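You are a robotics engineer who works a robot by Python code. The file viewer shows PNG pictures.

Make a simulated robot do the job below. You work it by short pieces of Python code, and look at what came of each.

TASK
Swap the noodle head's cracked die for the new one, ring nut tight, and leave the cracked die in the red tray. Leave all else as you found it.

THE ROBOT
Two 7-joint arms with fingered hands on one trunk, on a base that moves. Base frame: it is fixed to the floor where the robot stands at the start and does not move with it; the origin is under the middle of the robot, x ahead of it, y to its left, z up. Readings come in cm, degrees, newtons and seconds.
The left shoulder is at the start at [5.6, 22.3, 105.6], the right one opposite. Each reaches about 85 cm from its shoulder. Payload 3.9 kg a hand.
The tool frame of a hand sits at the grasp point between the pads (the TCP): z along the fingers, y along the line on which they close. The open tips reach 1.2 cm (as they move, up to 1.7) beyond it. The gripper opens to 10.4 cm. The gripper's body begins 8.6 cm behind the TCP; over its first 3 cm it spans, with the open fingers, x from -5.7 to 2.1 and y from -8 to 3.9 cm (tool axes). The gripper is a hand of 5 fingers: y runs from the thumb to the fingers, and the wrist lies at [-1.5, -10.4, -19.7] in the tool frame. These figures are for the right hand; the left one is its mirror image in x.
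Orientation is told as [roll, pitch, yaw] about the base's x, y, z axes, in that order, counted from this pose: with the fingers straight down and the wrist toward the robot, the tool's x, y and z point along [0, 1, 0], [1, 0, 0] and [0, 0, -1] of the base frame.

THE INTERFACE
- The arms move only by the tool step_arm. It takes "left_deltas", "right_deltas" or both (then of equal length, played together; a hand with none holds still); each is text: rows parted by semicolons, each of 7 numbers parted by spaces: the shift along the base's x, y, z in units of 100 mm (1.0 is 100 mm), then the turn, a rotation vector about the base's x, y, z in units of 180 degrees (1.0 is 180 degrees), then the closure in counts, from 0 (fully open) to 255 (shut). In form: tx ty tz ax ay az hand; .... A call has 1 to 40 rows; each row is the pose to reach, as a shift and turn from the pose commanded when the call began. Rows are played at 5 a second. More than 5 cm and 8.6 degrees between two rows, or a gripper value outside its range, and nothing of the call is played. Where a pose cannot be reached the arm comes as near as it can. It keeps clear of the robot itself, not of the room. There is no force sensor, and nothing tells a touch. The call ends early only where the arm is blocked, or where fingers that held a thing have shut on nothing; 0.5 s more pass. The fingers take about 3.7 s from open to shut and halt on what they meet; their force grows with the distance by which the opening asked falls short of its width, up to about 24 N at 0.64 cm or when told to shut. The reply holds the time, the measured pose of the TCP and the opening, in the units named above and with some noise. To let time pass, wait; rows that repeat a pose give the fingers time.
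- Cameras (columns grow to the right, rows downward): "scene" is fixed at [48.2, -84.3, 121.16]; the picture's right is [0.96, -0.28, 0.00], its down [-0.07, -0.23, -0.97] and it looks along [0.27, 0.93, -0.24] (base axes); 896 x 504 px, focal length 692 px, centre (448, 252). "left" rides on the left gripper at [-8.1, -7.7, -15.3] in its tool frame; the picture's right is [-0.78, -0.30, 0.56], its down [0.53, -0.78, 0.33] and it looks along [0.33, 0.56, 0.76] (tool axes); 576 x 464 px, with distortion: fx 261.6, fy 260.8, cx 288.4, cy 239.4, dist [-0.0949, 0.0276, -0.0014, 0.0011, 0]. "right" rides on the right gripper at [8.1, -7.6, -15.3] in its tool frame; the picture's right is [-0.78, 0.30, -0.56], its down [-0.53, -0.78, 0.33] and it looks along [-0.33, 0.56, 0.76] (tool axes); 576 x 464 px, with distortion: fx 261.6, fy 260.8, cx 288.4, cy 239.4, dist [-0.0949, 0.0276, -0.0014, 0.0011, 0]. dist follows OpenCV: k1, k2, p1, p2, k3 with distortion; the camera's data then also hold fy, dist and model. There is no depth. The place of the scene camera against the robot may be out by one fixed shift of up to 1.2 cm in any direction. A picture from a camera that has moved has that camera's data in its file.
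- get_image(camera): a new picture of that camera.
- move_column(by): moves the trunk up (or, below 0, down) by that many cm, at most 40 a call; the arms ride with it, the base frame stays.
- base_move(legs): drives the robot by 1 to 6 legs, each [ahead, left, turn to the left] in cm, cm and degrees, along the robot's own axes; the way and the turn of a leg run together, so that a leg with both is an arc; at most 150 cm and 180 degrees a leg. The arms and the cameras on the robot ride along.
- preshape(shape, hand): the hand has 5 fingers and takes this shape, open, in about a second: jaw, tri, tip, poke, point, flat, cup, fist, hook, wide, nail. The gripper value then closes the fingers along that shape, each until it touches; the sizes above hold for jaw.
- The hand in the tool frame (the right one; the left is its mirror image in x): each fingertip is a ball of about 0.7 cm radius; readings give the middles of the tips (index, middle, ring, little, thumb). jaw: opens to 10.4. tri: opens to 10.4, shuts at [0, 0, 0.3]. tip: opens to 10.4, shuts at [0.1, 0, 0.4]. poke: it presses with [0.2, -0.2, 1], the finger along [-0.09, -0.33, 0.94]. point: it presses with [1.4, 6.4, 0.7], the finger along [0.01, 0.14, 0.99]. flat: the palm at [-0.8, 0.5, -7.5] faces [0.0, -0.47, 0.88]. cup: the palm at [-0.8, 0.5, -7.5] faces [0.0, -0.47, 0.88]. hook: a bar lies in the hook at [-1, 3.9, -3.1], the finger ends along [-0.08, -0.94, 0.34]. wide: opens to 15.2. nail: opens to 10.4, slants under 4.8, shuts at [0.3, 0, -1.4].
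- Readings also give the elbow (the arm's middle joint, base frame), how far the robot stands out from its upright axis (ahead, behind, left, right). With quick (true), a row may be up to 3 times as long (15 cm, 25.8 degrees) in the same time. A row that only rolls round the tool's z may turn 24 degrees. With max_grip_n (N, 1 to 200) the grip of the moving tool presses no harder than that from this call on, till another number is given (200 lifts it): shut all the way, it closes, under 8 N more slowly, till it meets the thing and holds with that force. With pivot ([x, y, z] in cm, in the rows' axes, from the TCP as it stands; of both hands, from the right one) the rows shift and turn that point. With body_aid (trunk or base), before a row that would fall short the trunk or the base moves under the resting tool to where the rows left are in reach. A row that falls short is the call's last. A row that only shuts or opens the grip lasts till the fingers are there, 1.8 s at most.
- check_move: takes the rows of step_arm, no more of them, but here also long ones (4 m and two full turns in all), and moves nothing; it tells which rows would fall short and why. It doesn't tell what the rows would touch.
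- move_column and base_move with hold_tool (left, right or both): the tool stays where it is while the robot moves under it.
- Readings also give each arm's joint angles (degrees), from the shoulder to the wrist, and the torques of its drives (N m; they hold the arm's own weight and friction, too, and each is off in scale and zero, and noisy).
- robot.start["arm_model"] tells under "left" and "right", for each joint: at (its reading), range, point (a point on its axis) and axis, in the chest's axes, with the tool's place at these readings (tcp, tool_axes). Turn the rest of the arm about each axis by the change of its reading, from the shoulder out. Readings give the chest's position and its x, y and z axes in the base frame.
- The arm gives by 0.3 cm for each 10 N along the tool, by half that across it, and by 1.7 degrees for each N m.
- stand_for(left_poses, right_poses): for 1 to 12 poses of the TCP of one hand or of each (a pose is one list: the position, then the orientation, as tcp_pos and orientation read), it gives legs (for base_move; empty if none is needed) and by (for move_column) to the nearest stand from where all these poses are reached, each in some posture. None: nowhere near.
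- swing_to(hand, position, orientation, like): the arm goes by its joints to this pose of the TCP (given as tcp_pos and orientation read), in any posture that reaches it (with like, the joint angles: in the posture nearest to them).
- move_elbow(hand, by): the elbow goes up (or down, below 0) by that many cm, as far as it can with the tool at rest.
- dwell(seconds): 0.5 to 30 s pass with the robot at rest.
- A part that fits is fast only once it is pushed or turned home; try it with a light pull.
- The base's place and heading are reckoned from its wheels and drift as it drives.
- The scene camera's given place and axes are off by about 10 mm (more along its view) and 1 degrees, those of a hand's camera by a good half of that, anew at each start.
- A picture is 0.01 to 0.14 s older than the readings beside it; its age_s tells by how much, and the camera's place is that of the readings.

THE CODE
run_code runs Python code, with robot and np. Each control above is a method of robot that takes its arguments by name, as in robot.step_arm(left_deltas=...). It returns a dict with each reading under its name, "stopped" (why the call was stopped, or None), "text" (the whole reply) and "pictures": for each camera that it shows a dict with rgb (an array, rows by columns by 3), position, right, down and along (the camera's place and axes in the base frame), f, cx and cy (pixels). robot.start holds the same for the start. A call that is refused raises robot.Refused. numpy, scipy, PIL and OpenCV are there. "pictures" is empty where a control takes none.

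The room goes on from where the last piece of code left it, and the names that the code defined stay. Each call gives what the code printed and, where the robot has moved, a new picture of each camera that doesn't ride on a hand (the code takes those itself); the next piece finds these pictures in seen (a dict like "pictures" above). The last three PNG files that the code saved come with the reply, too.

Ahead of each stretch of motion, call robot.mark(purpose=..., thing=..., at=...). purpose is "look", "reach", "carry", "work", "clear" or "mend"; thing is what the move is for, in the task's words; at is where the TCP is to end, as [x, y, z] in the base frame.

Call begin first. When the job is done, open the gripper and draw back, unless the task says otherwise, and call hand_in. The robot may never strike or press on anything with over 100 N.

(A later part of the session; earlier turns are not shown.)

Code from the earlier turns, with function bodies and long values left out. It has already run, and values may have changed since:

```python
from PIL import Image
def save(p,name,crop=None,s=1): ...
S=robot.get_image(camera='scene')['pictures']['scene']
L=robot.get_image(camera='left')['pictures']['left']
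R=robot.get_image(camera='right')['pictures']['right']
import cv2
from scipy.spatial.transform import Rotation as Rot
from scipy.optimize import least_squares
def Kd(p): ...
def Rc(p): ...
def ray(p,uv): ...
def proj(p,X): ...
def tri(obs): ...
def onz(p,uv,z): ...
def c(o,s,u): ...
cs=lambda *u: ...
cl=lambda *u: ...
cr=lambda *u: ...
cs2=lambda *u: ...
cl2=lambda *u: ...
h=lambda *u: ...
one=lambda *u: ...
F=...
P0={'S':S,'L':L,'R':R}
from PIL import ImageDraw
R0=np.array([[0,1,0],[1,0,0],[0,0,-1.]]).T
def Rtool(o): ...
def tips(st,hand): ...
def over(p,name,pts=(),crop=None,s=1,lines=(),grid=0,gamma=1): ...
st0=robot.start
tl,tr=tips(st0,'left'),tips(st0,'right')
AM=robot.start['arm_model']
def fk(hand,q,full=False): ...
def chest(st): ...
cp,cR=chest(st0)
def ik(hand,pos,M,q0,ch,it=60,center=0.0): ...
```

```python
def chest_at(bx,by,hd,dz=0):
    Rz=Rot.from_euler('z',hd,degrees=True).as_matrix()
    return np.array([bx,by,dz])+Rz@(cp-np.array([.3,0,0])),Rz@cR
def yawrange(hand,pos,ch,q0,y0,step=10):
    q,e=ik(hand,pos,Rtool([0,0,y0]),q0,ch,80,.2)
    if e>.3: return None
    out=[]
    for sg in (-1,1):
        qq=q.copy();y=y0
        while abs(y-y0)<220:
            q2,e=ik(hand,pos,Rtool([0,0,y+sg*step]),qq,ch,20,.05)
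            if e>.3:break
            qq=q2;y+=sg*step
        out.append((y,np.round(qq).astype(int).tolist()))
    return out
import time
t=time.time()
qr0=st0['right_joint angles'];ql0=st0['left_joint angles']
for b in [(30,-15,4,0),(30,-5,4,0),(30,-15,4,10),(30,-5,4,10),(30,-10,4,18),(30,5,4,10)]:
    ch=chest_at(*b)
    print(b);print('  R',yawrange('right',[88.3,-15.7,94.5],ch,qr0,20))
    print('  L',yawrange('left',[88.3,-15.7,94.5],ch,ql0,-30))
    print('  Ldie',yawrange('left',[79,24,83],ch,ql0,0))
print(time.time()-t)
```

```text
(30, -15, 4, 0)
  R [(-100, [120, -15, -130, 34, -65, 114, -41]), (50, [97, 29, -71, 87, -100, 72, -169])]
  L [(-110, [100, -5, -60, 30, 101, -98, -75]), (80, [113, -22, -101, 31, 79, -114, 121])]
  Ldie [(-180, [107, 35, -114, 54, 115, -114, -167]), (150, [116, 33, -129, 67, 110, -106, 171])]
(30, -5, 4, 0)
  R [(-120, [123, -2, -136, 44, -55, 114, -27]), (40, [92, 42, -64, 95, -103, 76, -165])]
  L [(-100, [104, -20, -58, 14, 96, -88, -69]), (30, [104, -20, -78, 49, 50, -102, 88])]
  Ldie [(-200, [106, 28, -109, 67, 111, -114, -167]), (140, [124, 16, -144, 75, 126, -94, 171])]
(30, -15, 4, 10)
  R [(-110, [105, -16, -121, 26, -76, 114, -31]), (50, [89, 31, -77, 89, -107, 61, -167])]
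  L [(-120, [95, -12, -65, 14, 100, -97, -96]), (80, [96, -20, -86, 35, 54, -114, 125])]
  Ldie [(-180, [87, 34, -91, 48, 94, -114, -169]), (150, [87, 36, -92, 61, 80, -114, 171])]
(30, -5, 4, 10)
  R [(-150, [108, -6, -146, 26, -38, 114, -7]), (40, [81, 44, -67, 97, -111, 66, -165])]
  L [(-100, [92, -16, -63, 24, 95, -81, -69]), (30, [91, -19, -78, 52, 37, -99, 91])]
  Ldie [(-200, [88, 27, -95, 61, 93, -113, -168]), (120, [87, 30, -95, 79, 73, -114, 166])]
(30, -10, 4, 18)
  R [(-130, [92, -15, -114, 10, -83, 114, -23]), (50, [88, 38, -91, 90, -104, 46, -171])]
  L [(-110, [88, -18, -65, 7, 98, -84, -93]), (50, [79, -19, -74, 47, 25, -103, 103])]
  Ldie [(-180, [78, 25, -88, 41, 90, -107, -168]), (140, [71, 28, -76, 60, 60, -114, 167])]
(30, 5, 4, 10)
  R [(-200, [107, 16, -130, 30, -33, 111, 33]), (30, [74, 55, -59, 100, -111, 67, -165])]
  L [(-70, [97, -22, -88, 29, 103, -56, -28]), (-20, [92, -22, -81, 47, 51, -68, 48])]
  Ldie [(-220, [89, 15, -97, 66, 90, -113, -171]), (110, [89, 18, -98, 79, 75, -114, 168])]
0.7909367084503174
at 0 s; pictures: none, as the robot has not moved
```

```python
def corr(p,d):
    # d: shift (cm, camera axes) and rotvec (deg, camera axes)
    M=Rc(p); q=dict(p); q['position']=np.array(p['position'])+M.T@d[:3]
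    N=(M.T@Rot.from_rotvec(np.radians(d[3:6])).as_matrix()).T
    q['right'],q['down'],q['along']=N; return q
ca=lambda *u:c((0,80),3.5,u); cL=lambda *u:c((180,170),4.5,u); cRr=lambda *u:c((230,170),4.5,u)
known=[('S',tr[4],ca(94,634)),('S',tr[1],ca(727,616)),('S',tl[4],ca(944,172)),('S',tl[0],ca(1254,172)),
('L',tl[0],cL(403,199)),('L',tl[1],cL(335,252)),('L',tl[2],cL(254,289)),('L',tl[4],cL(606,914)),
('R',tr[0],cRr(334,233)),('R',tr[1],cRr(398,281)),('R',tr[2],cRr(474,317)),('R',tr[4],cRr(143,897))]
names=[k for k,o in F.items() if len(o)>1]
X0=np.array([tri([(P0[n],uv) for n,uv in F[k].items()])[0] for k in names])
def res(v):
    D={'S':v[:6],'L':v[6:12],'R':v[12:18]}; C={n:corr(P0[n],D[n]) for n in D}; X=dict(zip(names,v[18:].reshape(-1,3))); r=[]
    for k in names:
        for n,uv in F[k].items(): r+=list((proj(C[n],X[k])[0]-uv)/(.6 if k[0] in 'gndc' else 1.3))
    for n,x,uv in known: r+=list((proj(C[n],x)[0]-uv)/1.3)
    for g in 'gbr':
        z=np.array([X[k][2] for k in names if k[0]==g]); r+=list((z-z.mean())/.05)
    r+=list(v[:6]/[.8,.8,1.2,.7,.7,.7])+list(v[6:18]/.45)
    return np.array(r)
s=least_squares(res,np.r_[np.zeros(18),X0.ravel()]); v0=s.x
print(v0[:18].reshape(3,6),np.sqrt(np.mean(s.fun**2)))
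for k,x in zip(names,v0[18:].reshape(-1,3)): print(k,x)
Sc,Lc,Rcc=corr(S,v0[:6]),corr(L,v0[6:12]),corr(R,v0[12:18])
print(onz(Rcc,h(545,427),82),onz(Rcc,h(0,92),82),onz(Lc,h(1151,355),82),onz(Lc,h(313,857),82))
ch=chest_at(29,-10,4)
for pos,y in [([88.3,-15.7,94.5],-45),([88.3,-15.7,94.5],-15),([88.3,-15.7,100],-45),([79,24,83],0),([73,5,84],-20)]: print(ik('left',pos,Rtool([0,0,y]),ql0,ch,80,.2))
print(yawrange('right',[88.3,-15.7,94.5],ch,qr0,20))
```

```text
[[ 0.25 -0.19  2.    0.07 -0.54 -0.04]
 [ 0.37  0.69  1.25  0.   -0.2  -0.34]
 [-0.04  0.22  0.13 -0.26 -0.17 -0.11]] 0.5405763134182473
g-- [ 80.3  -20.79  84.6 ]
g+- [ 91.54 -23.62  84.59]
g-+ [83.88 -6.66 84.59]
g++ [94.97 -9.38 84.6 ]
nut [ 87.69 -15.11  95.22]
die [78.17 23.76 83.93]
cup [81.78 34.18 84.81]
b-+ [72.26 37.22 83.57]
b++ [86.62 38.48 83.57]
b+- [88.14 19.38 83.58]
r-+ [66.06 12.31 85.66]
r++ [77.59 13.4  85.65]
r+- [78.7  -0.88 85.65]
r-- [67.26 -1.79 85.64]
t-+ [57.11 82.43 82.5 ]
[ 66.08 -35.51  82.  ] [61.95 15.03 82.  ] [ 64.69 -19.11  82.  ] [57.26 83.27 82.  ]
(array([ 93.38,   4.16, -63.2 ,  70.13,  66.89, -76.17,  11.93]), np.float64(0.01013306807103266))
(array([ 96.77,   1.9 , -69.97,  74.32,  53.62, -84.2 ,  48.43]), np.float64(0.003983718099257613))
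(array([ 99.32,   2.34, -60.91,  65.99,  70.25, -80.06,  10.64]), np.float64(0.00856125750846808))
(array([ 66.46,  65.43, -55.34, 112.71,  56.11, -70.  ,  40.81]), np.float64(0.0007060075051909697))
(array([ 72.01,  47.28, -62.69, 128.1 ,  51.27, -81.8 ,  48.91]), np.float64(0.0022272175512982775))
[(-110, [121, -11, -138, 34, -57, 114, -37]), (40, [94, 34, -67, 91, -106, 75, -162])]
at 0 s; pictures: none, as the robot has not moved
```

```python
robot.mark(purpose='reach',thing='ring nut of the noodle head',at=[68,-40,109.5])
st=robot.base_move(legs=[[28,-10,0]])
print(st['text'])
def snap(cam,n=3):
    rs=[robot.get_image(camera=cam) for _ in range(n)]
    ps=[r['pictures'][cam] for r in rs]; p=dict(ps[-1])
    p['rgb']=np.mean([q['rgb'].astype(float) for q in ps],0)
    for k in ('position','right','down','along'): p[k]=np.mean([q[k] for q in ps],0)
    p['cam']=cam; p['st']={k:v for k,v in rs[-1].items() if k!='pictures'}
    return p
S1,L1,R1=snap('scene'),snap('left'),snap('right')
print(L1['st'])
over(L1,'l.png',s=2);over(R1,'r.png',s=2)
```

```text
time: 2.7
left_tcp_pos: [84.61, 3.88, 115.47]
left_orientation: [0.1, 0.1, -0.1]
left_finger_gap: 10.37
left_shape: jaw
left_fingertips: [[-0.66, 5.76, 0.3], [1.08, 5.89, 0.35], [2.85, 5.94, 0.06], [4.23, 5.71, -1.84], [-0.01, -5.83, 0.17]]
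left_joint angles: [113.2, 23.5, -53.1, 78.5, 62.3, -110.4, 43.0]
left_joint torques: [16.34, 0.68, 5.54, -0.6, -0.29, 0.67, 0.06]
left_elbow: [62.1, 24.15, 114.11]
right_tcp_pos: [66.45, -40.72, 109.57]
right_orientation: [0.0, 0.1, -0.2]
right_finger_gap: 10.38
right_shape: jaw
right_fingertips: [[0.59, 5.85, 0.3], [-1.18, 5.92, 0.37], [-2.81, 5.89, 0.0], [-4.34, 5.73, -1.94], [-0.04, -5.83, 0.28]]
right_joint angles: [99.8, 64.0, -35.8, 120.4, -93.2, 115.2, -131.6]
right_joint torques: [13.69, 0.11, 6.31, -2.99, -0.74, -0.71, 0.0]
right_elbow: [47.83, -61.15, 107.43]
trunk travel left (down, up): [-18.0, 21.2]
robot x, y, heading: [26.86, -9.74, -0.3]
stands out: [65.2, 42.2, 41.9, 59.2]
chest position: [28.78, -9.96, 106.12]
chest axes: [[0.9869, -0.0022, -0.1612], [0.0024, 1.0, 0.0009], [0.1612, -0.0013, 0.9869]]
{'stopped': None, 'text': 'taken', 'taken': ''}
at 3 s; pictures: scene, l.png, r.png
```

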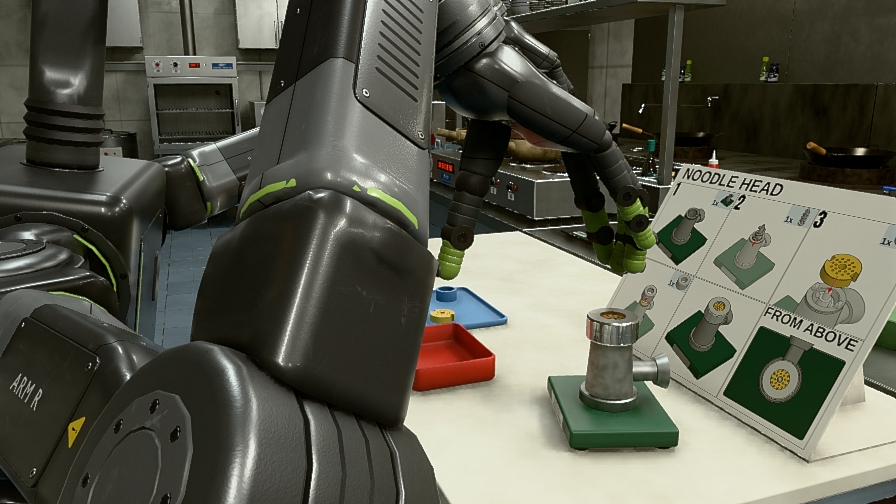

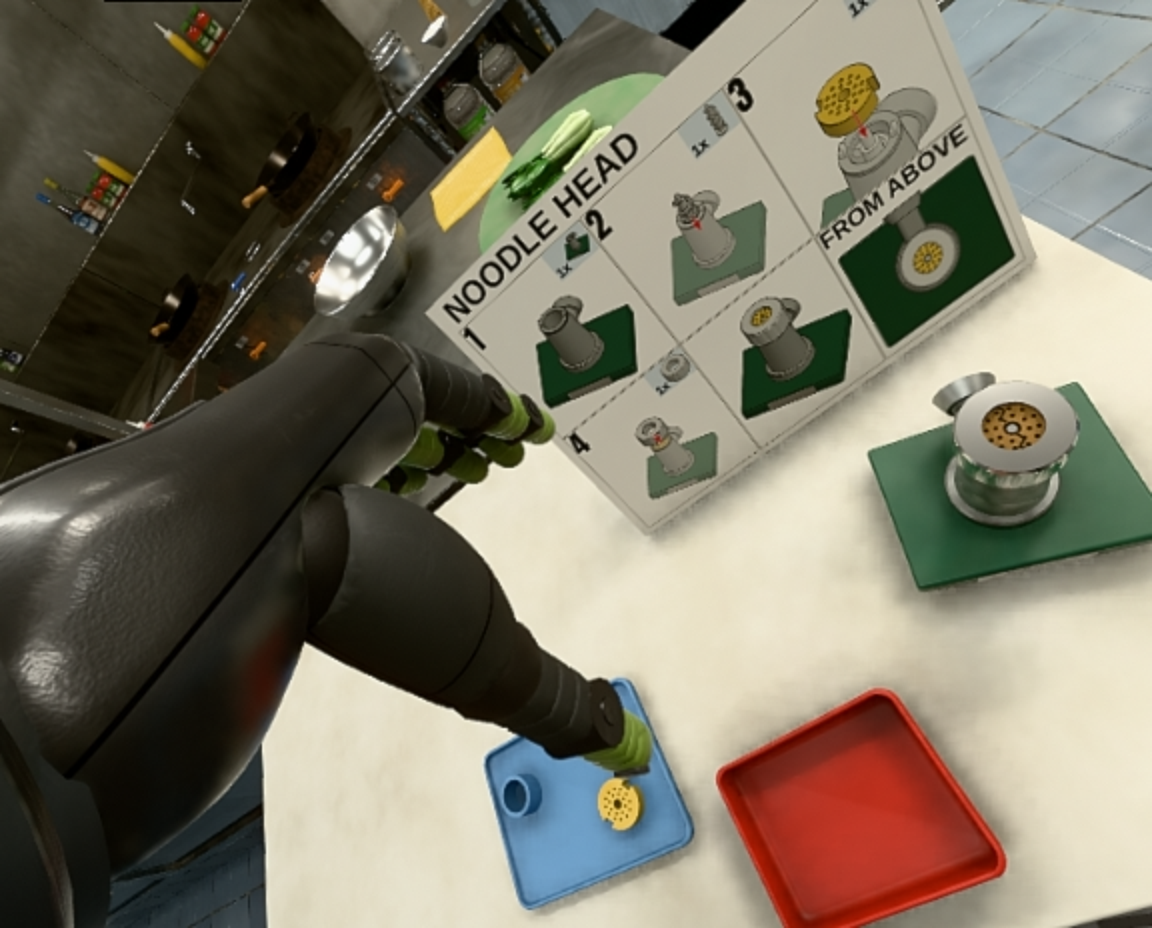

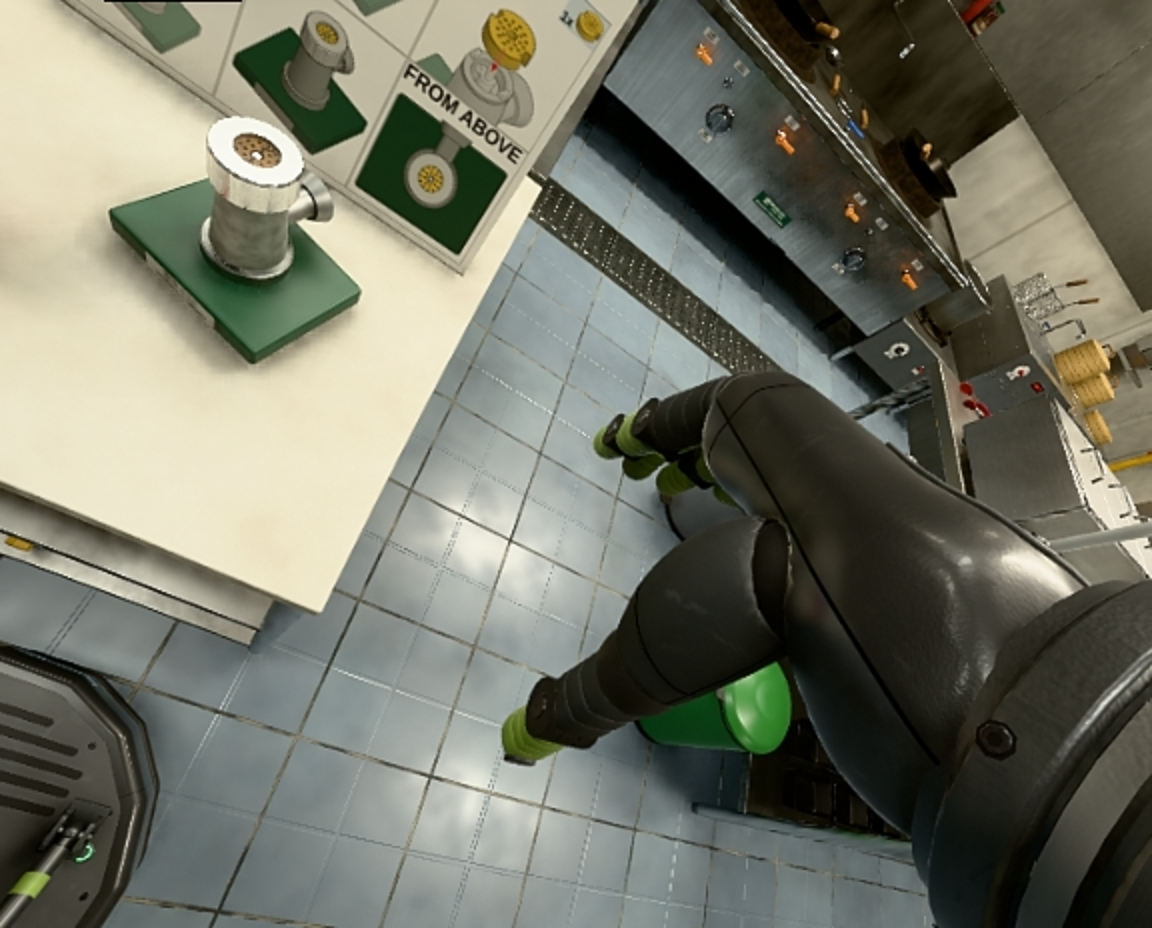

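```python
L1,R1=snap('left',8),snap('right',8)
over(L1,'l.png',crop=(426,170,576,305),s=7);over(R1,'r.png',crop=(45,50,190,190),s=7);over(L1,'a.png',crop=(235,335,355,460),s=8)
print(np.std([robot.get_image(camera='left')['pictures']['left']['position'] for _ in range(6)],0))
```

```text
[0. 0. 0.]
at 3 s; pictures: l.png, r.png, a.png
```

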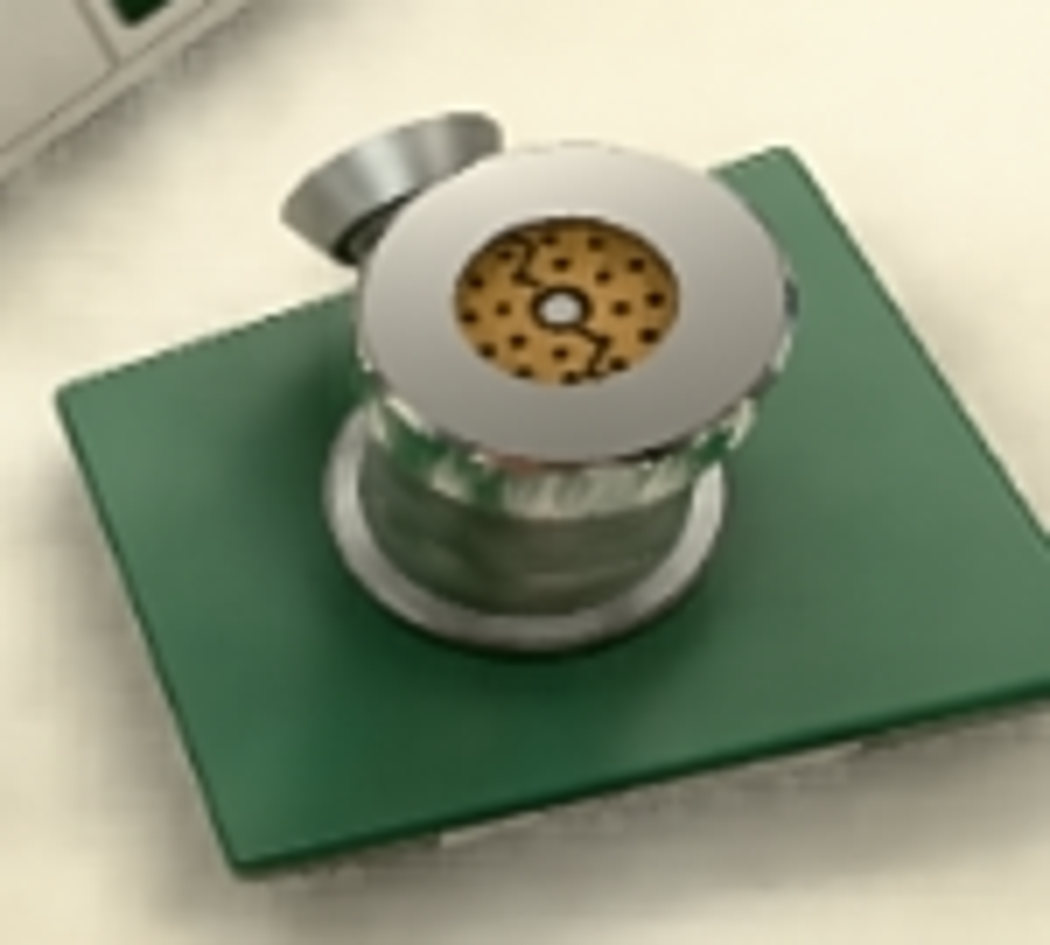

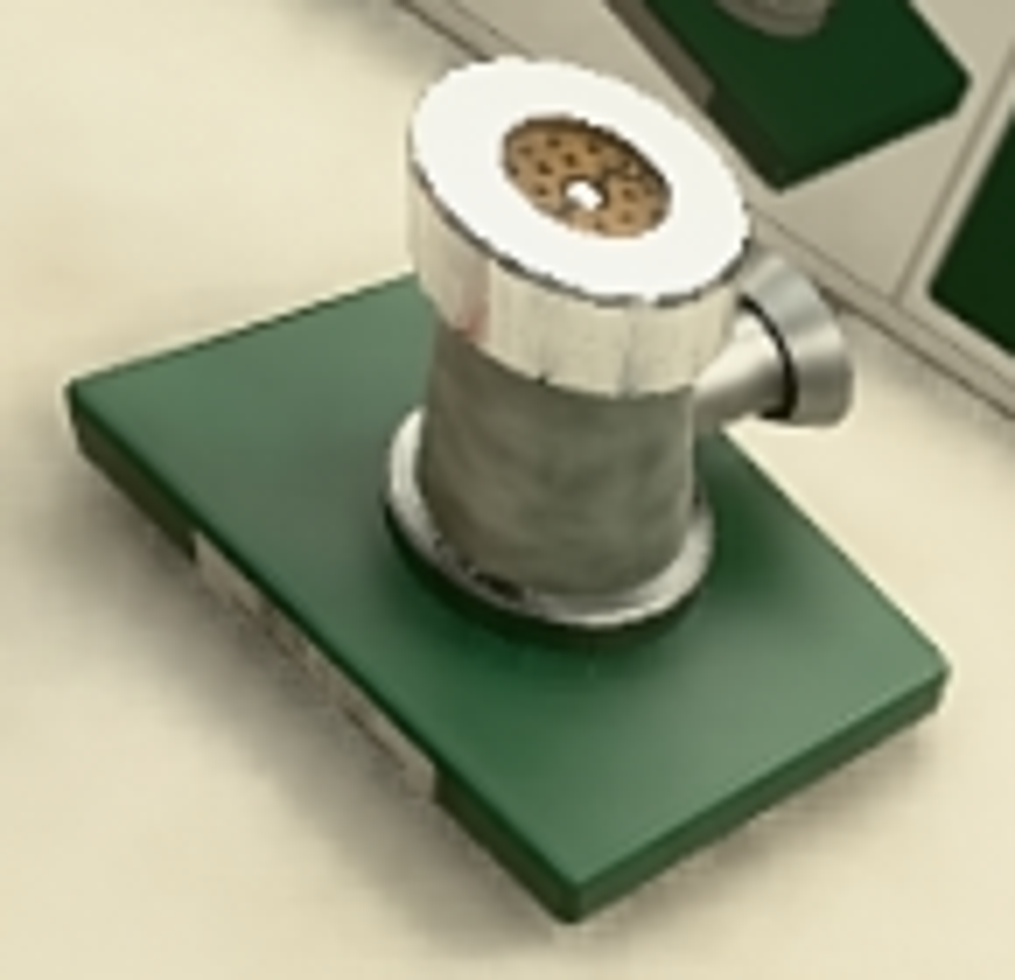

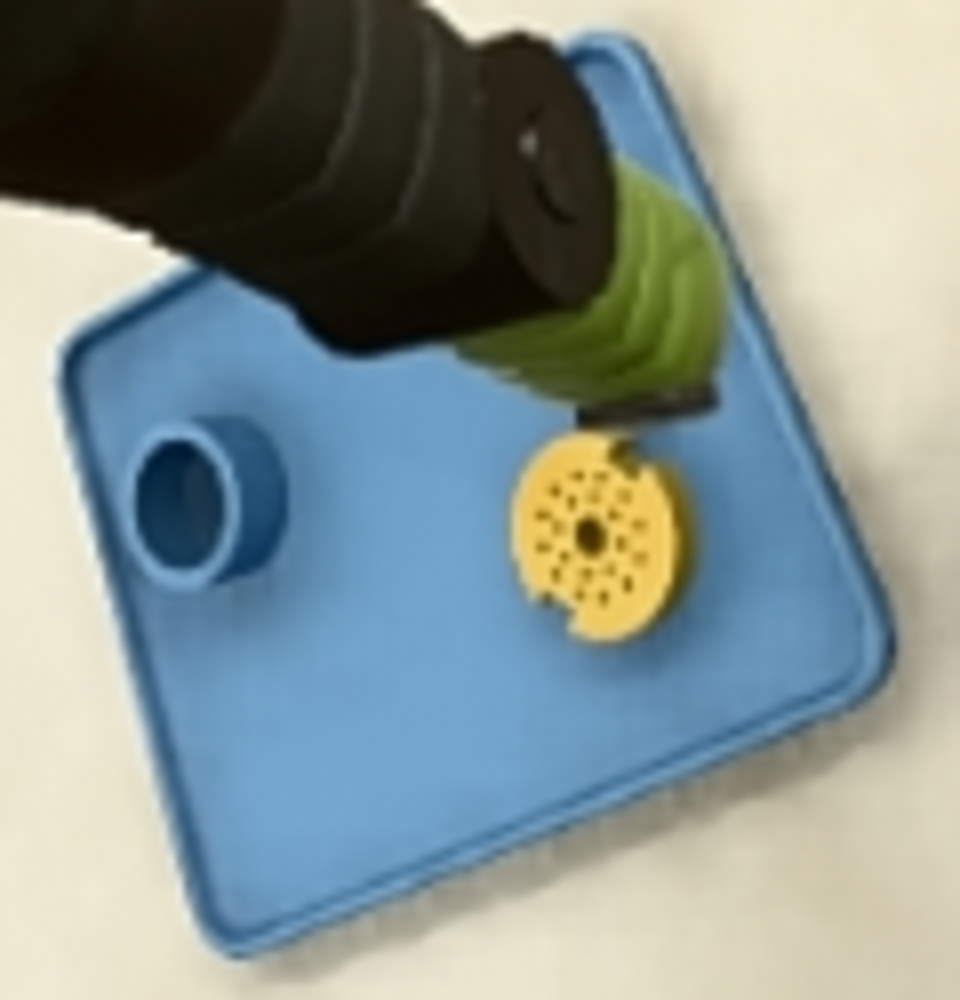

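```python
over(L1,'l.png',crop=(395,20,480,110),s=11);over(R1,'r.png',crop=(210,0,310,70),s=11);over(L1,'a.png',crop=(292,382,330,422),s=22)
```

```text
at 3 s; pictures: l.png, r.png, a.png
```

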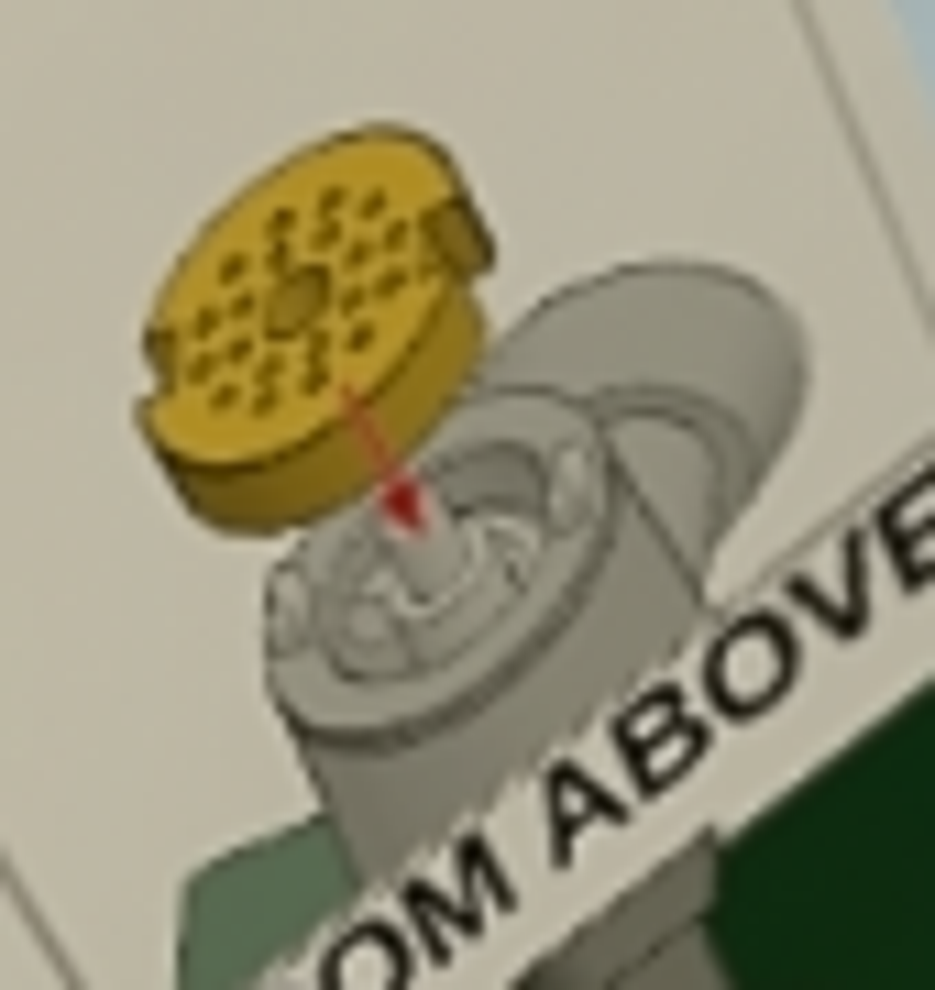

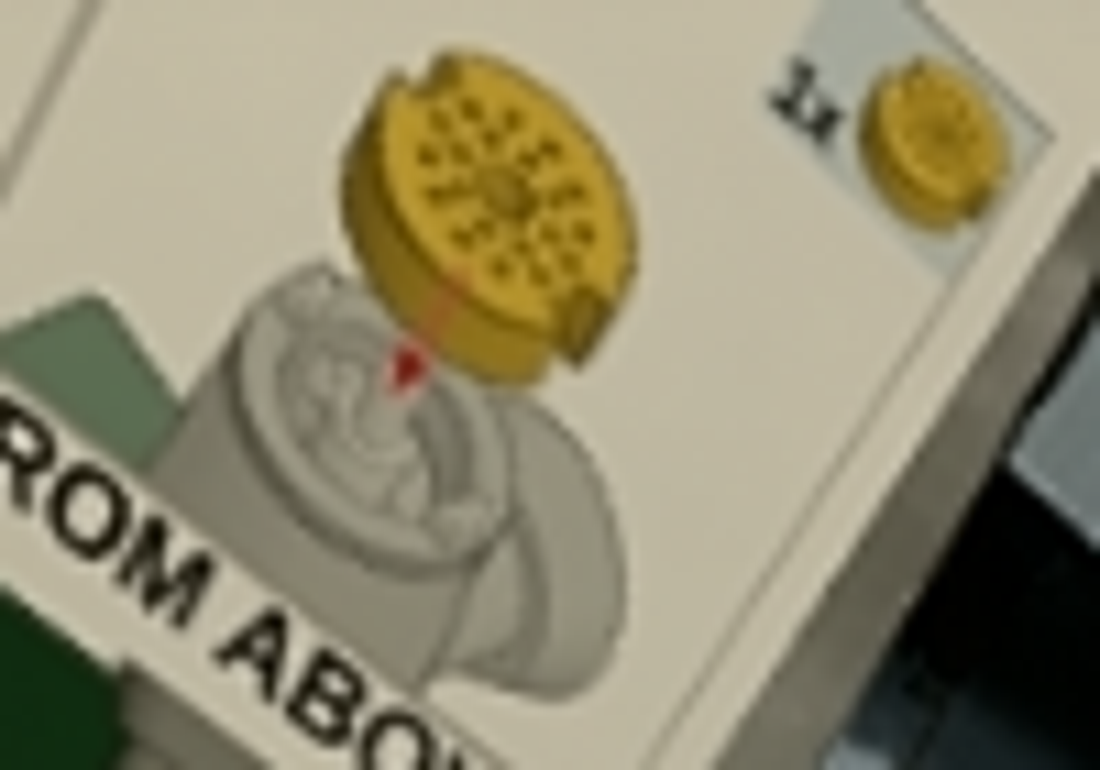

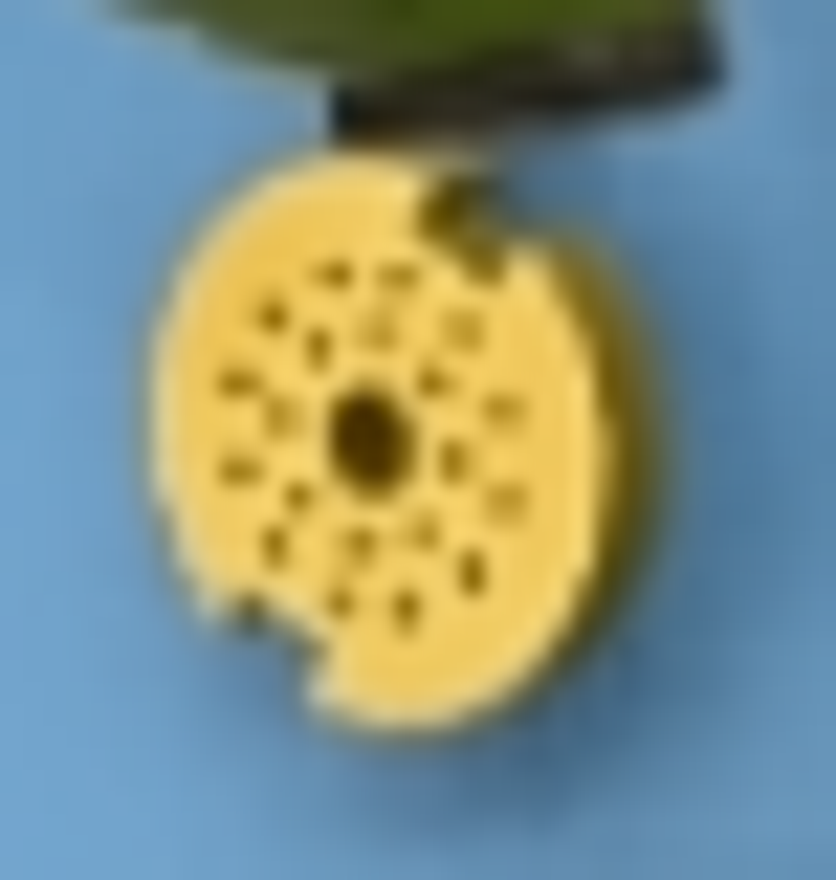

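```python
from scipy.ndimage import map_coordinates, gaussian_filter
S1=snap('scene',6)
for p,cam,ep in ((S,'scene',0),(L,'left',0),(R,'right',0),(L1,'left',1),(R1,'right',1),(S1,'scene',1)): p['cam']=cam;p['ep']=ep
V={'S':S,'L':L,'R':R,'L1':L1,'R1':R1}
OBS={k:dict(o) for k,o in F.items() if k[0] in 'gndcb'}
SIG={k:(.5 if k[0] in 'ndc' else 1.0) for k in OBS}
a=lambda *u:c((426,170),7,u); b=lambda *u:c((45,50),7,u); d_=lambda *u:c((235,335),8,u)
OBS['nut'].update(L1=a(567,300),R1=b(587,176)); OBS['g++'].update(L1=a(55,392)); OBS['g-+'].update(L1=a(236,868),R1=b(68,386))
OBS['g+-'].update(L1=a(788,146),R1=b(951,668)); OBS['g--'].update(R1=b(576,885))
OBS['die'].update(L1=d_(591,536)); OBS['cup'].update(L1=d_(180,505))
KN=[(n,x,uv,0) for n,x,uv in known if n=='S']   # view, world point, pixel, epoch
# nominal mounts
def mount(p,stt,hand):
    M=Rtool(stt[hand+'_orientation']); return M.T@(np.array(p['position'])-stt[hand+'_tcp_pos']),Rc(p)@M
print(mount(L1,st,'left'),mount(R1,st,'right'),mount(L,st0,'left'),mount(R,st0,'right'),sep='\n')
mm=[mount(R1,st,'right'),mount(R,st0,'right')]+[(m[0]*[-1,1,1],np.diag([-1,1,1])@m[1]@np.diag([-1,1,1])) for m in (mount(L1,st,'left'),mount(L,st0,'left'))]
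mp=np.mean([m[0] for m in mm],0); mR=Rot.from_matrix([m[1] for m in mm]).mean().as_matrix()
MT={'right':(mp,mR),'left':(mp*[-1,1,1],np.diag([-1,1,1])@mR@np.diag([-1,1,1]))}
def toolcam(p):
    q=dict(p); q['position']=MT[p['cam']][0]; q['right'],q['down'],q['along']=MT[p['cam']][1]; return q
def toolpose(p):
    M=Rc(p).T@MT[p['cam']][1]; return np.array(p['position'])-M@MT[p['cam']][0],M
TK=[('left',np.array(st0['left_fingertips'][i]),uv) for i,uv in zip((0,1,2,4),[k[2] for k in known if k[0]=='L'])]+[('right',np.array(st0['right_fingertips'][i]),uv) for i,uv in zip((0,1,2,4),[k[2] for k in known if k[0]=='R'])]
CAL={'scene':v0[:6].copy(),'left':v0[6:12].copy(),'right':v0[12:18].copy(),'odo':np.zeros(3)}; DV={}; PT={}
def odo(X,o): return Rot.from_euler('z',o[2],degrees=True).apply(X)+[o[0],o[1],0]
def cam(p,cal=None,dv=None):
    cal=cal or CAL
    if isinstance(p,str): dv=DV.get(p) if dv is None else dv; p=V[p]
    q=corr(p,cal[p['cam']]+(dv if dv is not None else 0))
    if p['cam']!='scene' and p.get('ep',1)==0:
        q['position']=odo(q['position'],cal['odo'])
        for k in ('right','down','along'): q[k]=odo(q[k],[0,0,cal['odo'][2]])
    return q
def BA(show=('nut','die')):
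    global CAL,DV,PT
    ks=[k for k in OBS if len(OBS[k])>1]; vs=[n for n in V if V[n]['cam']!='scene']
    X0=np.array([PT[k] if k in PT else tri([(cam(n),uv) for n,uv in OBS[k].items()])[0] for k in ks])
    per={n:([i for i,k in enumerate(ks) if n in OBS[k]]) for n in V}
    uvs={n:np.array([OBS[ks[i]][n] for i in per[n]]) for n in V}; sg={n:np.array([SIG[ks[i]] for i in per[n]])[:,None] for n in V}
    sh=[i for i,k in enumerate(ks) if k.startswith('sh')]; gi=[i for i,k in enumerate(ks) if k[0]=='g']; n0=21+6*len(vs)
    def un(v): return {'scene':v[:6],'left':v[6:12],'right':v[12:18],'odo':v[18:21]},dict(zip(vs,v[21:n0].reshape(-1,6))),v[n0:].reshape(-1,3)
    def f(v):
        cal,dv,X=un(v); r=[]
        for n in V:
            if per[n]: r.append(((proj(cam(V[n],cal,dv.get(n)),X[per[n]])-uvs[n])/sg[n]).ravel())
        sc=cam(S,cal)
        r.append(((proj(sc,[odo(x,cal['odo']) if ep==0 else x for n,x,uv,ep in KN])-[k[2] for k in KN])/1.2).ravel())
        for hd,pp in (('left',L),('right',R)):
            tc=corr(toolcam(pp),cal[hd]); r.append(((proj(tc,[k[1] for k in TK if k[0]==hd])-[k[2] for k in TK if k[0]==hd])/1.3).ravel())
        r.append((X[gi,2]-X[gi,2].mean())/.05)
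        if sh:
            Y=X[sh]; A=np.c_[Y[:,1],Y[:,2],np.ones(len(Y))]; r.append((Y[:,0]-A@np.linalg.lstsq(A,Y[:,0],rcond=None)[0])/.02)
        r+= [v[:6]/[1.2,1.2,1.5,.8,.8,.8],v[6:18]/np.array([.45,.45,.7,.45,.45,.45]*2),v[18:21]/[.8,.8,.5],(v[21:n0].reshape(-1,6)/[.04,.04,.04,.07,.07,.07]).ravel()]
        return np.concatenate(r)
    v=np.r_[CAL['scene'],CAL['left'],CAL['right'],CAL['odo'],np.ravel([DV.get(n,np.zeros(6)) for n in vs]),X0.ravel()]
    s=least_squares(f,v,loss='soft_l1',f_scale=1.5,max_nfev=14)
    CAL,DV,X=un(s.x); PT=dict(zip(ks,X)); sd=np.sqrt(np.diag(np.linalg.inv(s.jac.T@s.jac))); sc,_,sx=un(sd)
    for k in CAL: print(k,CAL[k],'+-',sc[k])
    print({n:round(float(np.sqrt(np.mean((proj(cam(n),X[per[n]])-uvs[n])**2))),2) for n in V if per[n]})
    for k in show: print(k,PT[k],'+-',sx[ks.index(k)],{n:np.round(proj(cam(n),PT[k])[0]-uv,1).tolist() for n,uv in OBS[k].items()})
OBS['c1']={'S':one(809,462),'L':h(935,72),'R':h(600,216),'L1':h(1035,260),'R1':h(462,274)}
OBS['c2']={'S':one(682,164),'L':h(466,108),'L1':h(426,315)}
OBS['c3']={'L':h(637,315),'L1':h(649,535)}
for k in ('c1','c2','c3'): SIG[k]=1.
BA(('nut','die','c1','c2','c3'))
def rect(q,o,ex,ey,w,hh,res_):
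    u,v=np.meshgrid(np.arange(w)*res_,np.arange(hh)*res_); X=o+u[...,None]*ex+v[...,None]*ey
    cc=(X.reshape(-1,3)-q['position'])@Rc(q).T; z=np.maximum(cc[:,2],1e-3); x=cc[:,0]/z;y=cc[:,1]/z;K,d=Kd(q);r2=np.minimum(x*x+y*y,1e3);g=1+d[0]*r2+d[1]*r2*r2
    uu=(x*g+2*d[2]*x*y+d[3]*(r2+2*x*x))*K[0,0]+K[0,2]; vv=(y*g+d[2]*(r2+2*y*y)+2*d[3]*x*y)*K[1,1]+K[1,2]
    return cv2.remap(np.asarray(q['rgb'],np.float32),np.clip(uu,-50,3000).reshape(hh,w).astype(np.float32),np.clip(vv,-50,3000).reshape(hh,w).astype(np.float32),cv2.INTER_CUBIC)
so=PT['c2'].copy(); sex=PT['c1']-PT['c3']; sex/=np.linalg.norm(sex); sey=PT['c3']-PT['c2']; sey-=sex*(sey@sex); sey/=np.linalg.norm(sey)
ims=[rect(cam(n),so,sex,sey,420,310,.1) for n in V]
Image.fromarray(np.clip(np.vstack([np.hstack(ims[:3]),np.hstack(ims[3:]+[ims[0]*0])]),0,255).astype(np.uint8)).save('a.png')
```

```text
(array([ -7.97,  -7.69, -15.16]), array([[-0.78, -0.3 ,  0.56],
       [ 0.54, -0.78,  0.33],
       [ 0.33,  0.56,  0.76]]))
(array([  8.22,  -7.58, -15.41]), array([[-0.78,  0.3 , -0.55],
       [-0.53, -0.78,  0.33],
       [-0.33,  0.56,  0.76]]))
(array([ -8.02,  -7.58, -15.1 ]), array([[-0.78, -0.3 ,  0.56],
       [ 0.53, -0.78,  0.33],
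       [ 0.33,  0.56,  0.76]]))
(array([  8.2 ,  -7.71, -15.34]), array([[-0.78,  0.29, -0.56],
       [-0.53, -0.78,  0.33],
       [-0.33,  0.56,  0.76]]))
scene [ 0.09 -0.27  2.01 -0.01 -0.42  0.05] +- [0.3  0.19 0.34 0.15 0.2  0.2 ]
left [ 0.39  0.69  1.34 -0.08 -0.18 -0.51] +- [0.11 0.09 0.14 0.2  0.27 0.19]
right [ 0.03  0.03 -0.11 -0.55 -0.36  0.16] +- [0.11 0.12 0.16 0.25 0.25 0.2 ]
odo [ 0.01  0.39 -0.18] +- [0.17 0.3  0.17]
{'S': 0.22, 'L': 0.41, 'R': 0.36, 'L1': 0.3, 'R1': 0.3}
nut [ 87.8  -14.98  95.11] +- [0.13 0.14 0.16] {'S': [0.0, 0.0], 'L': [0.1, 0.1], 'R': [0.0, 0.1], 'L1': [0.0, -0.2], 'R1': [-0.2, -0.1]}
die [78.3  23.97 83.77] +- [0.17 0.24 0.24] {'S': [0.1, 0.0], 'L': [0.0, -0.0], 'L1': [-0.0, 0.1]}
c1 [103.45 -29.64  82.12] +- [0.28 0.19 0.27] {'S': [-0.5, 0.1], 'L': [-0.4, -1.3], 'R': [0.1, 0.8], 'L1': [-0.7, 0.2], 'R1': [0.6, 0.5]}
c2 [114.67  13.02 108.55] +- [0.34 0.28 0.23] {'S': [-0.4, 0.3], 'L': [-1.1, 0.1], 'L1': [0.6, -0.6]}
c3 [100.08  11.71  82.72] +- [0.49 0.3  0.68] {'L': [-0.2, 0.0], 'L1': [0.1, -0.0]}
at 3 s; pictures: a.png
```

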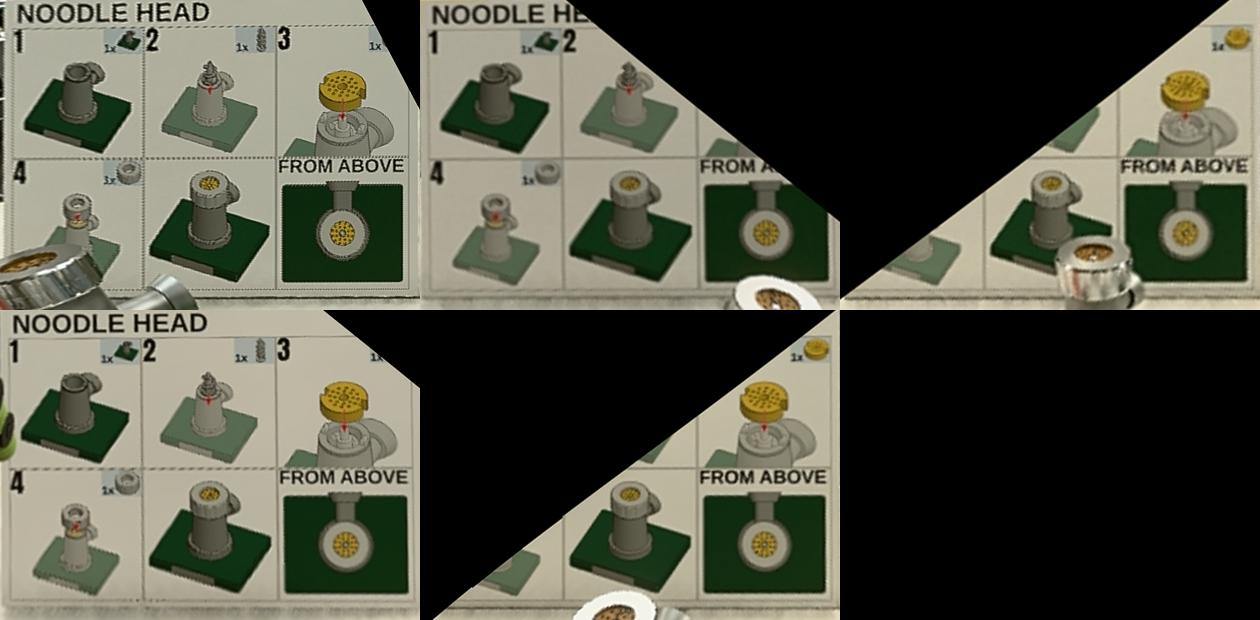

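```python
SHP=[(60,24),(150,24),(45,105),(105,110),(135,45),(210,100),(270,45),(340,92),(305,180),(385,180),(342,235),(290,265),(390,268),(210,190),(175,245),(120,178),(30,175),(75,215),(230,265),(85,140),(190,130),(75,260),(340,130)]
def gray(a): return gaussian_filter(a@np.array([.4,.4,.2],np.float32),1.0).astype(np.float32)
REF=gray(rect(cam('L1'),so,sex,sey,420,310,.1))
def sheet(n,thr=.93,rad=12):
    q=cam(n); pad=40; im=rect(q,so-pad*.1*(sex+sey),sex,sey,420+2*pad,310+2*pad,.1); g=gray(im); k=0
    for i,(u,v) in enumerate(SHP):
        H=18; T=REF[v-H:v+H+1,u-H:u+H+1]; W=g[v+pad-H-rad:v+pad+H+rad+1,u+pad-H-rad:u+pad+H+rad+1]
        m=cv2.matchTemplate(W,T,cv2.TM_CCOEFF_NORMED); y,x=np.unravel_index(m.argmax(),m.shape)
        OBS.setdefault('sh%d'%i,{}).pop(n,None); SIG['sh%d'%i]=.3
        if m.max()<thr or not(0<x<2*rad and 0<y<2*rad) or W[y:y+2*H+1,x:x+2*H+1].min()<2: continue
        dx=.5*(m[y,x-1]-m[y,x+1])/(m[y,x-1]-2*m[y,x]+m[y,x+1]); dy=.5*(m[y-1,x]-m[y+1,x])/(m[y-1,x]-2*m[y,x]+m[y+1,x])
        OBS['sh%d'%i][n]=proj(q,so+.1*((u+x-rad+dx)*sex+(v+y-rad+dy)*sey))[0]; k+=1
    return k
print({n:sheet(n) for n in V})
BA(('nut','die','g--','g-+','g+-','g++'))
# motion helpers
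CMD={hd:[np.array(st[hd+'_tcp_pos'],float),Rtool([0.05,0.08,-0.15]),0] for hd in ('left','right')}
def path(hand,way,n,g=None,ease=True):
    # way: list of (pos, orientation) ; smooth curve through them
    from scipy.interpolate import PchipInterpolator
    p0,M0,g0=CMD[hand]; e0=Rot.from_matrix(M0@R0.T).as_euler('xyz',degrees=True)
    e0[2]+=360*round((way[0][1][2]-e0[2])/360)
    Q=np.array([np.r_[p0,e0]]+[np.r_[p,o] for p,o in way]); d=np.diff(Q,axis=0)
    s=np.r_[0,np.cumsum(np.maximum(np.hypot(np.linalg.norm(d[:,:3],axis=1)/4,np.linalg.norm(d[:,3:],axis=1)/8),1e-4))]; s/=s[-1]
    w=np.ones(n)
    if ease and n>=3:
        k=min(3,n//3)
        for i in range(k): w[i]=w[-1-i]=(i+1)/(k+1)
    t=np.cumsum(w)/w.sum(); Y=PchipInterpolator(s,Q)(t); g=g0 if g is None else g
    return [(y[:3],Rtool(y[3:]),g0+(g-g0)*(i+1)/n) for i,y in enumerate(Y)]
def txt(hand,rows):
    p0,M0,_=CMD[hand]
    return '; '.join(' '.join('%.5f'%x for x in np.r_[(p-p0)/10,Rot.from_matrix(M@M0.T).as_rotvec()/np.pi])+' %d'%round(g) for p,M,g in rows)
def show(r,hands):
    print('t',r['time'],'stopped:',r['stopped'])
    for hd in hands:
        print(hd,r[hd+'_tcp_pos'],r[hd+'_orientation'],'gap',r[hd+'_finger_gap'],'| cmd',CMD[hd][0],Rot.from_matrix(CMD[hd][1]@R0.T).as_euler('xyz',degrees=True))
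        print('  q',r[hd+'_joint angles'],'tq',r[hd+'_joint torques']); print('  tips',r[hd+'_fingertips'],'elbow',r[hd+'_elbow'])
    ex=[l for l in r['text'].split('\n') if not l.startswith(('time','left_','right_','trunk travel','robot x','stands out','chest'))]
    if ex: print(ex)
LOG=[]
def go(left=None,right=None,check=False,**kw):
    global st
    a={hd+'_deltas':txt(hd,r) for hd,r in (('left',left),('right',right)) if r}
    if check: print(robot.check_move(**a)['text']); return
    st=robot.step_arm(**a,**kw)
    for hd,r in (('left',left),('right',right)):
        if r: CMD[hd]=[np.array(r[-1][0]),r[-1][1],r[-1][2]]
    LOG.append(({k:v for k,v in st.items() if k!='pictures'},{k:list(v) for k,v in CMD.items()}))
    show(st,[hd for hd,r in (('left',left),('right',right)) if r]); return st
def circ(cn,r,n=60): t=np.linspace(0,2*np.pi,n); return np.array(cn)+r*np.c_[np.cos(t),np.sin(t),0*t]
N=PT['nut']
over(cam(S1),'a.png',crop=(570,295,680,420),s=8,lines=[circ(N,1.4),circ(N,2.75),circ(N-[0,0,2.4],2.75)])
rows=path('right',[([N[0],N[1],101],[0,0,-100])],18)+[(np.r_[N[:2],94.3],Rtool([0,0,y]),0) for y in range(-100,61,10)]
go(right=rows,check=True)
go(left=path('left',[([77,24,105],[0,0,-45])],12),check=True)
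```

```text
{'S': 22, 'L': 18, 'R': 8, 'L1': 23, 'R1': 10}
scene [ 0.02 -0.29  2.19 -0.03 -0.38  0.07] +- [0.23 0.16 0.27 0.14 0.16 0.14]
left [ 0.45  0.71  1.24 -0.03 -0.31 -0.3 ] +- [0.09 0.08 0.12 0.16 0.19 0.14]
right [ 0.04  0.06 -0.14 -0.52 -0.38  0.12] +- [0.08 0.1  0.14 0.18 0.18 0.13]
odo [ 0.01  0.35 -0.11] +- [0.13 0.23 0.12]
{'S': 0.13, 'L': 0.29, 'R': 0.26, 'L1': 0.18, 'R1': 0.2}
nut [ 87.73 -14.94  95.11] +- [0.11 0.09 0.15] {'S': [-0.1, -0.0], 'L': [-0.1, -0.1], 'R': [0.2, 0.3], 'L1': [-0.1, -0.2], 'R1': [-0.3, 0.1]}
die [78.35 24.15 83.71] +- [0.15 0.19 0.22] {'S': [0.0, -0.0], 'L': [-0.0, 0.0], 'L1': [0.0, -0.0]}
g-- [ 80.33 -20.58  84.44] +- [0.14 0.14 0.19] {'S': [0.2, 0.2], 'L': [0.1, 0.2], 'R': [0.3, -0.1], 'R1': [-0.4, -0.1]}
g-+ [83.97 -6.38 84.43] +- [0.14 0.14 0.19] {'S': [0.1, -0.2], 'L': [-0.1, -0.3], 'R': [-0.7, 0.2], 'L1': [0.2, -0.2], 'R1': [-0.1, 0.1]}
g+- [ 91.57 -23.46  84.43] +- [0.16 0.13 0.19] {'S': [0.2, 0.1], 'L': [0.3, -0.1], 'R': [0.0, -0.0], 'L1': [-0.1, 0.3], 'R1': [-0.2, -0.1]}
g++ [95.19 -9.19 84.43] +- [0.21 0.15 0.19] {'L': [-0.2, -0.4], 'R': [-0.0, -0.0], 'L1': [0.1, 0.3]}
right hand would fall short: row 17, 18, 19, 34, 35 (row 17: joint 6 at its end (1 is at the shoulder); short by 0.8 cm and 2.0 degrees; another posture of the arm reaches the last pose; with body_aid the robot looks for a place from which the rows are in reach)
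right fingertips at the last pose, as now bent (base frame): [[90.1, -9.5, 94.1], [91.6, -10.3, 94.0], [93.1, -11.1, 94.4], [94.3, -12.1, 96.3], [84.8, -20.0, 94.2]]
every row is in reach
left fingertips at the last pose, as now bent (base frame): [[80.6, 19.6, 104.7], [81.8, 20.8, 104.6], [83.1, 21.9, 105.0], [84.0, 23.2, 106.9], [72.7, 28.3, 104.8]]
at 3 s; pictures: scene, a.png
```

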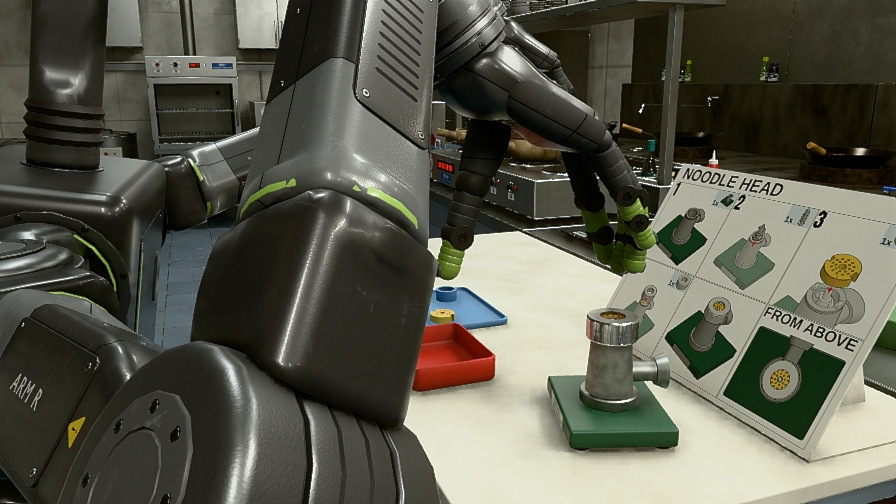

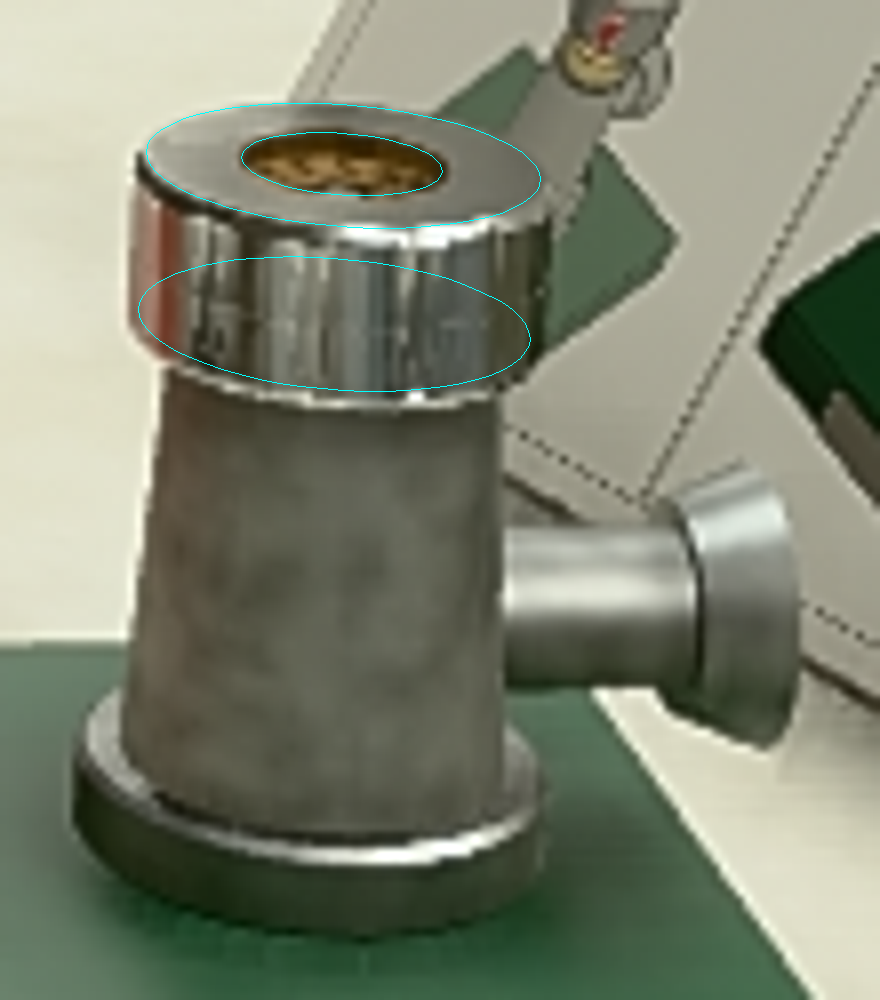

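```python
robot.mark(purpose='reach',thing='ring nut',at=[float(N[0]),float(N[1]),94.2])
r=robot.preshape(shape='tri',hand='right'); show(r,['right'])
rr=path('right',[([84,-20,104],[0,0,-60]),([N[0],N[1],99],[0,0,-85])],17,g=50)
ll=path('left',[([77,22,105],[0,0,-45])],12); ll+= [ll[-1]]*5
go(left=ll,right=rr)
def addview(n,camn,k=4):
    p=snap(camn,k); p['ep']=1; V[n]=p; return p
S2=snap('scene');L2=addview('L2','left');R2=addview('R2','right')
print(sheet('L2'),sheet('R2'))
over(cam('L2'),'l.png',s=2,lines=[circ(N,1.4)]);over(cam('R2'),'r.png',tips(st,'right'),s=2,lines=[circ(N,1.4)])
```

```text
t 3.6 stopped: None
right [66.49, -40.75, 109.55] [0.0, 0.1, -0.2] gap 10.24 | cmd [ 66.45 -40.72 109.57] [ 0.05  0.08 -0.15]
  q [99.8, 64.0, -35.8, 120.4, -93.3, 115.2, -131.6] tq [14.09, -0.21, 6.13, -3.28, -0.65, -0.65, 0.01]
  tips [[0.82, 5.87, 0.28], [-0.88, 5.91, 0.4], [-2.4, -0.82, -5.03], [-3.67, -1.1, -5.47], [-0.04, -5.83, 0.28]] elbow [47.83, -61.15, 107.43]
t 8.2 stopped: None
left [76.96, 22.16, 105.05] [-0.2, -0.1, -44.9] gap 10.37 | cmd [ 77.  22. 105.] [  0.   0. -45.]
  q [93.6, 61.8, -45.0, 93.4, 98.2, -93.9, -10.9] tq [11.26, 1.81, 6.6, -0.39, 0.32, 0.91, 0.1]
  tips [[-0.66, 5.76, 0.3], [1.08, 5.89, 0.35], [2.85, 5.94, 0.06], [4.23, 5.71, -1.84], [-0.01, -5.83, 0.17]] elbow [49.23, 40.61, 105.23]
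right [87.66, -14.79, 99.22] [0.0, -0.3, -84.9] gap 8.24 | cmd [ 87.73 -14.94  99.  ] [  0.   0. -85.]
  q [119.7, -9.7, -108.1, 38.5, -91.7, 115.7, -57.5] tq [26.28, 1.37, 4.12, -4.31, -0.75, 0.39, 0.02]
  tips [[0.87, 4.75, 0.38], [-0.92, 4.92, 0.4], [-2.53, -0.72, -5.48], [-3.7, -0.7, -6.13], [0.03, -4.95, 0.24]] elbow [62.78, -25.06, 116.48]
["left joints allow a turn about the tool's z of: [70.0, -180.0]", "right joints allow a turn about the tool's z of: [0.0, -130.0]"]
22 7
at 8 s; pictures: scene, l.png, r.png
```

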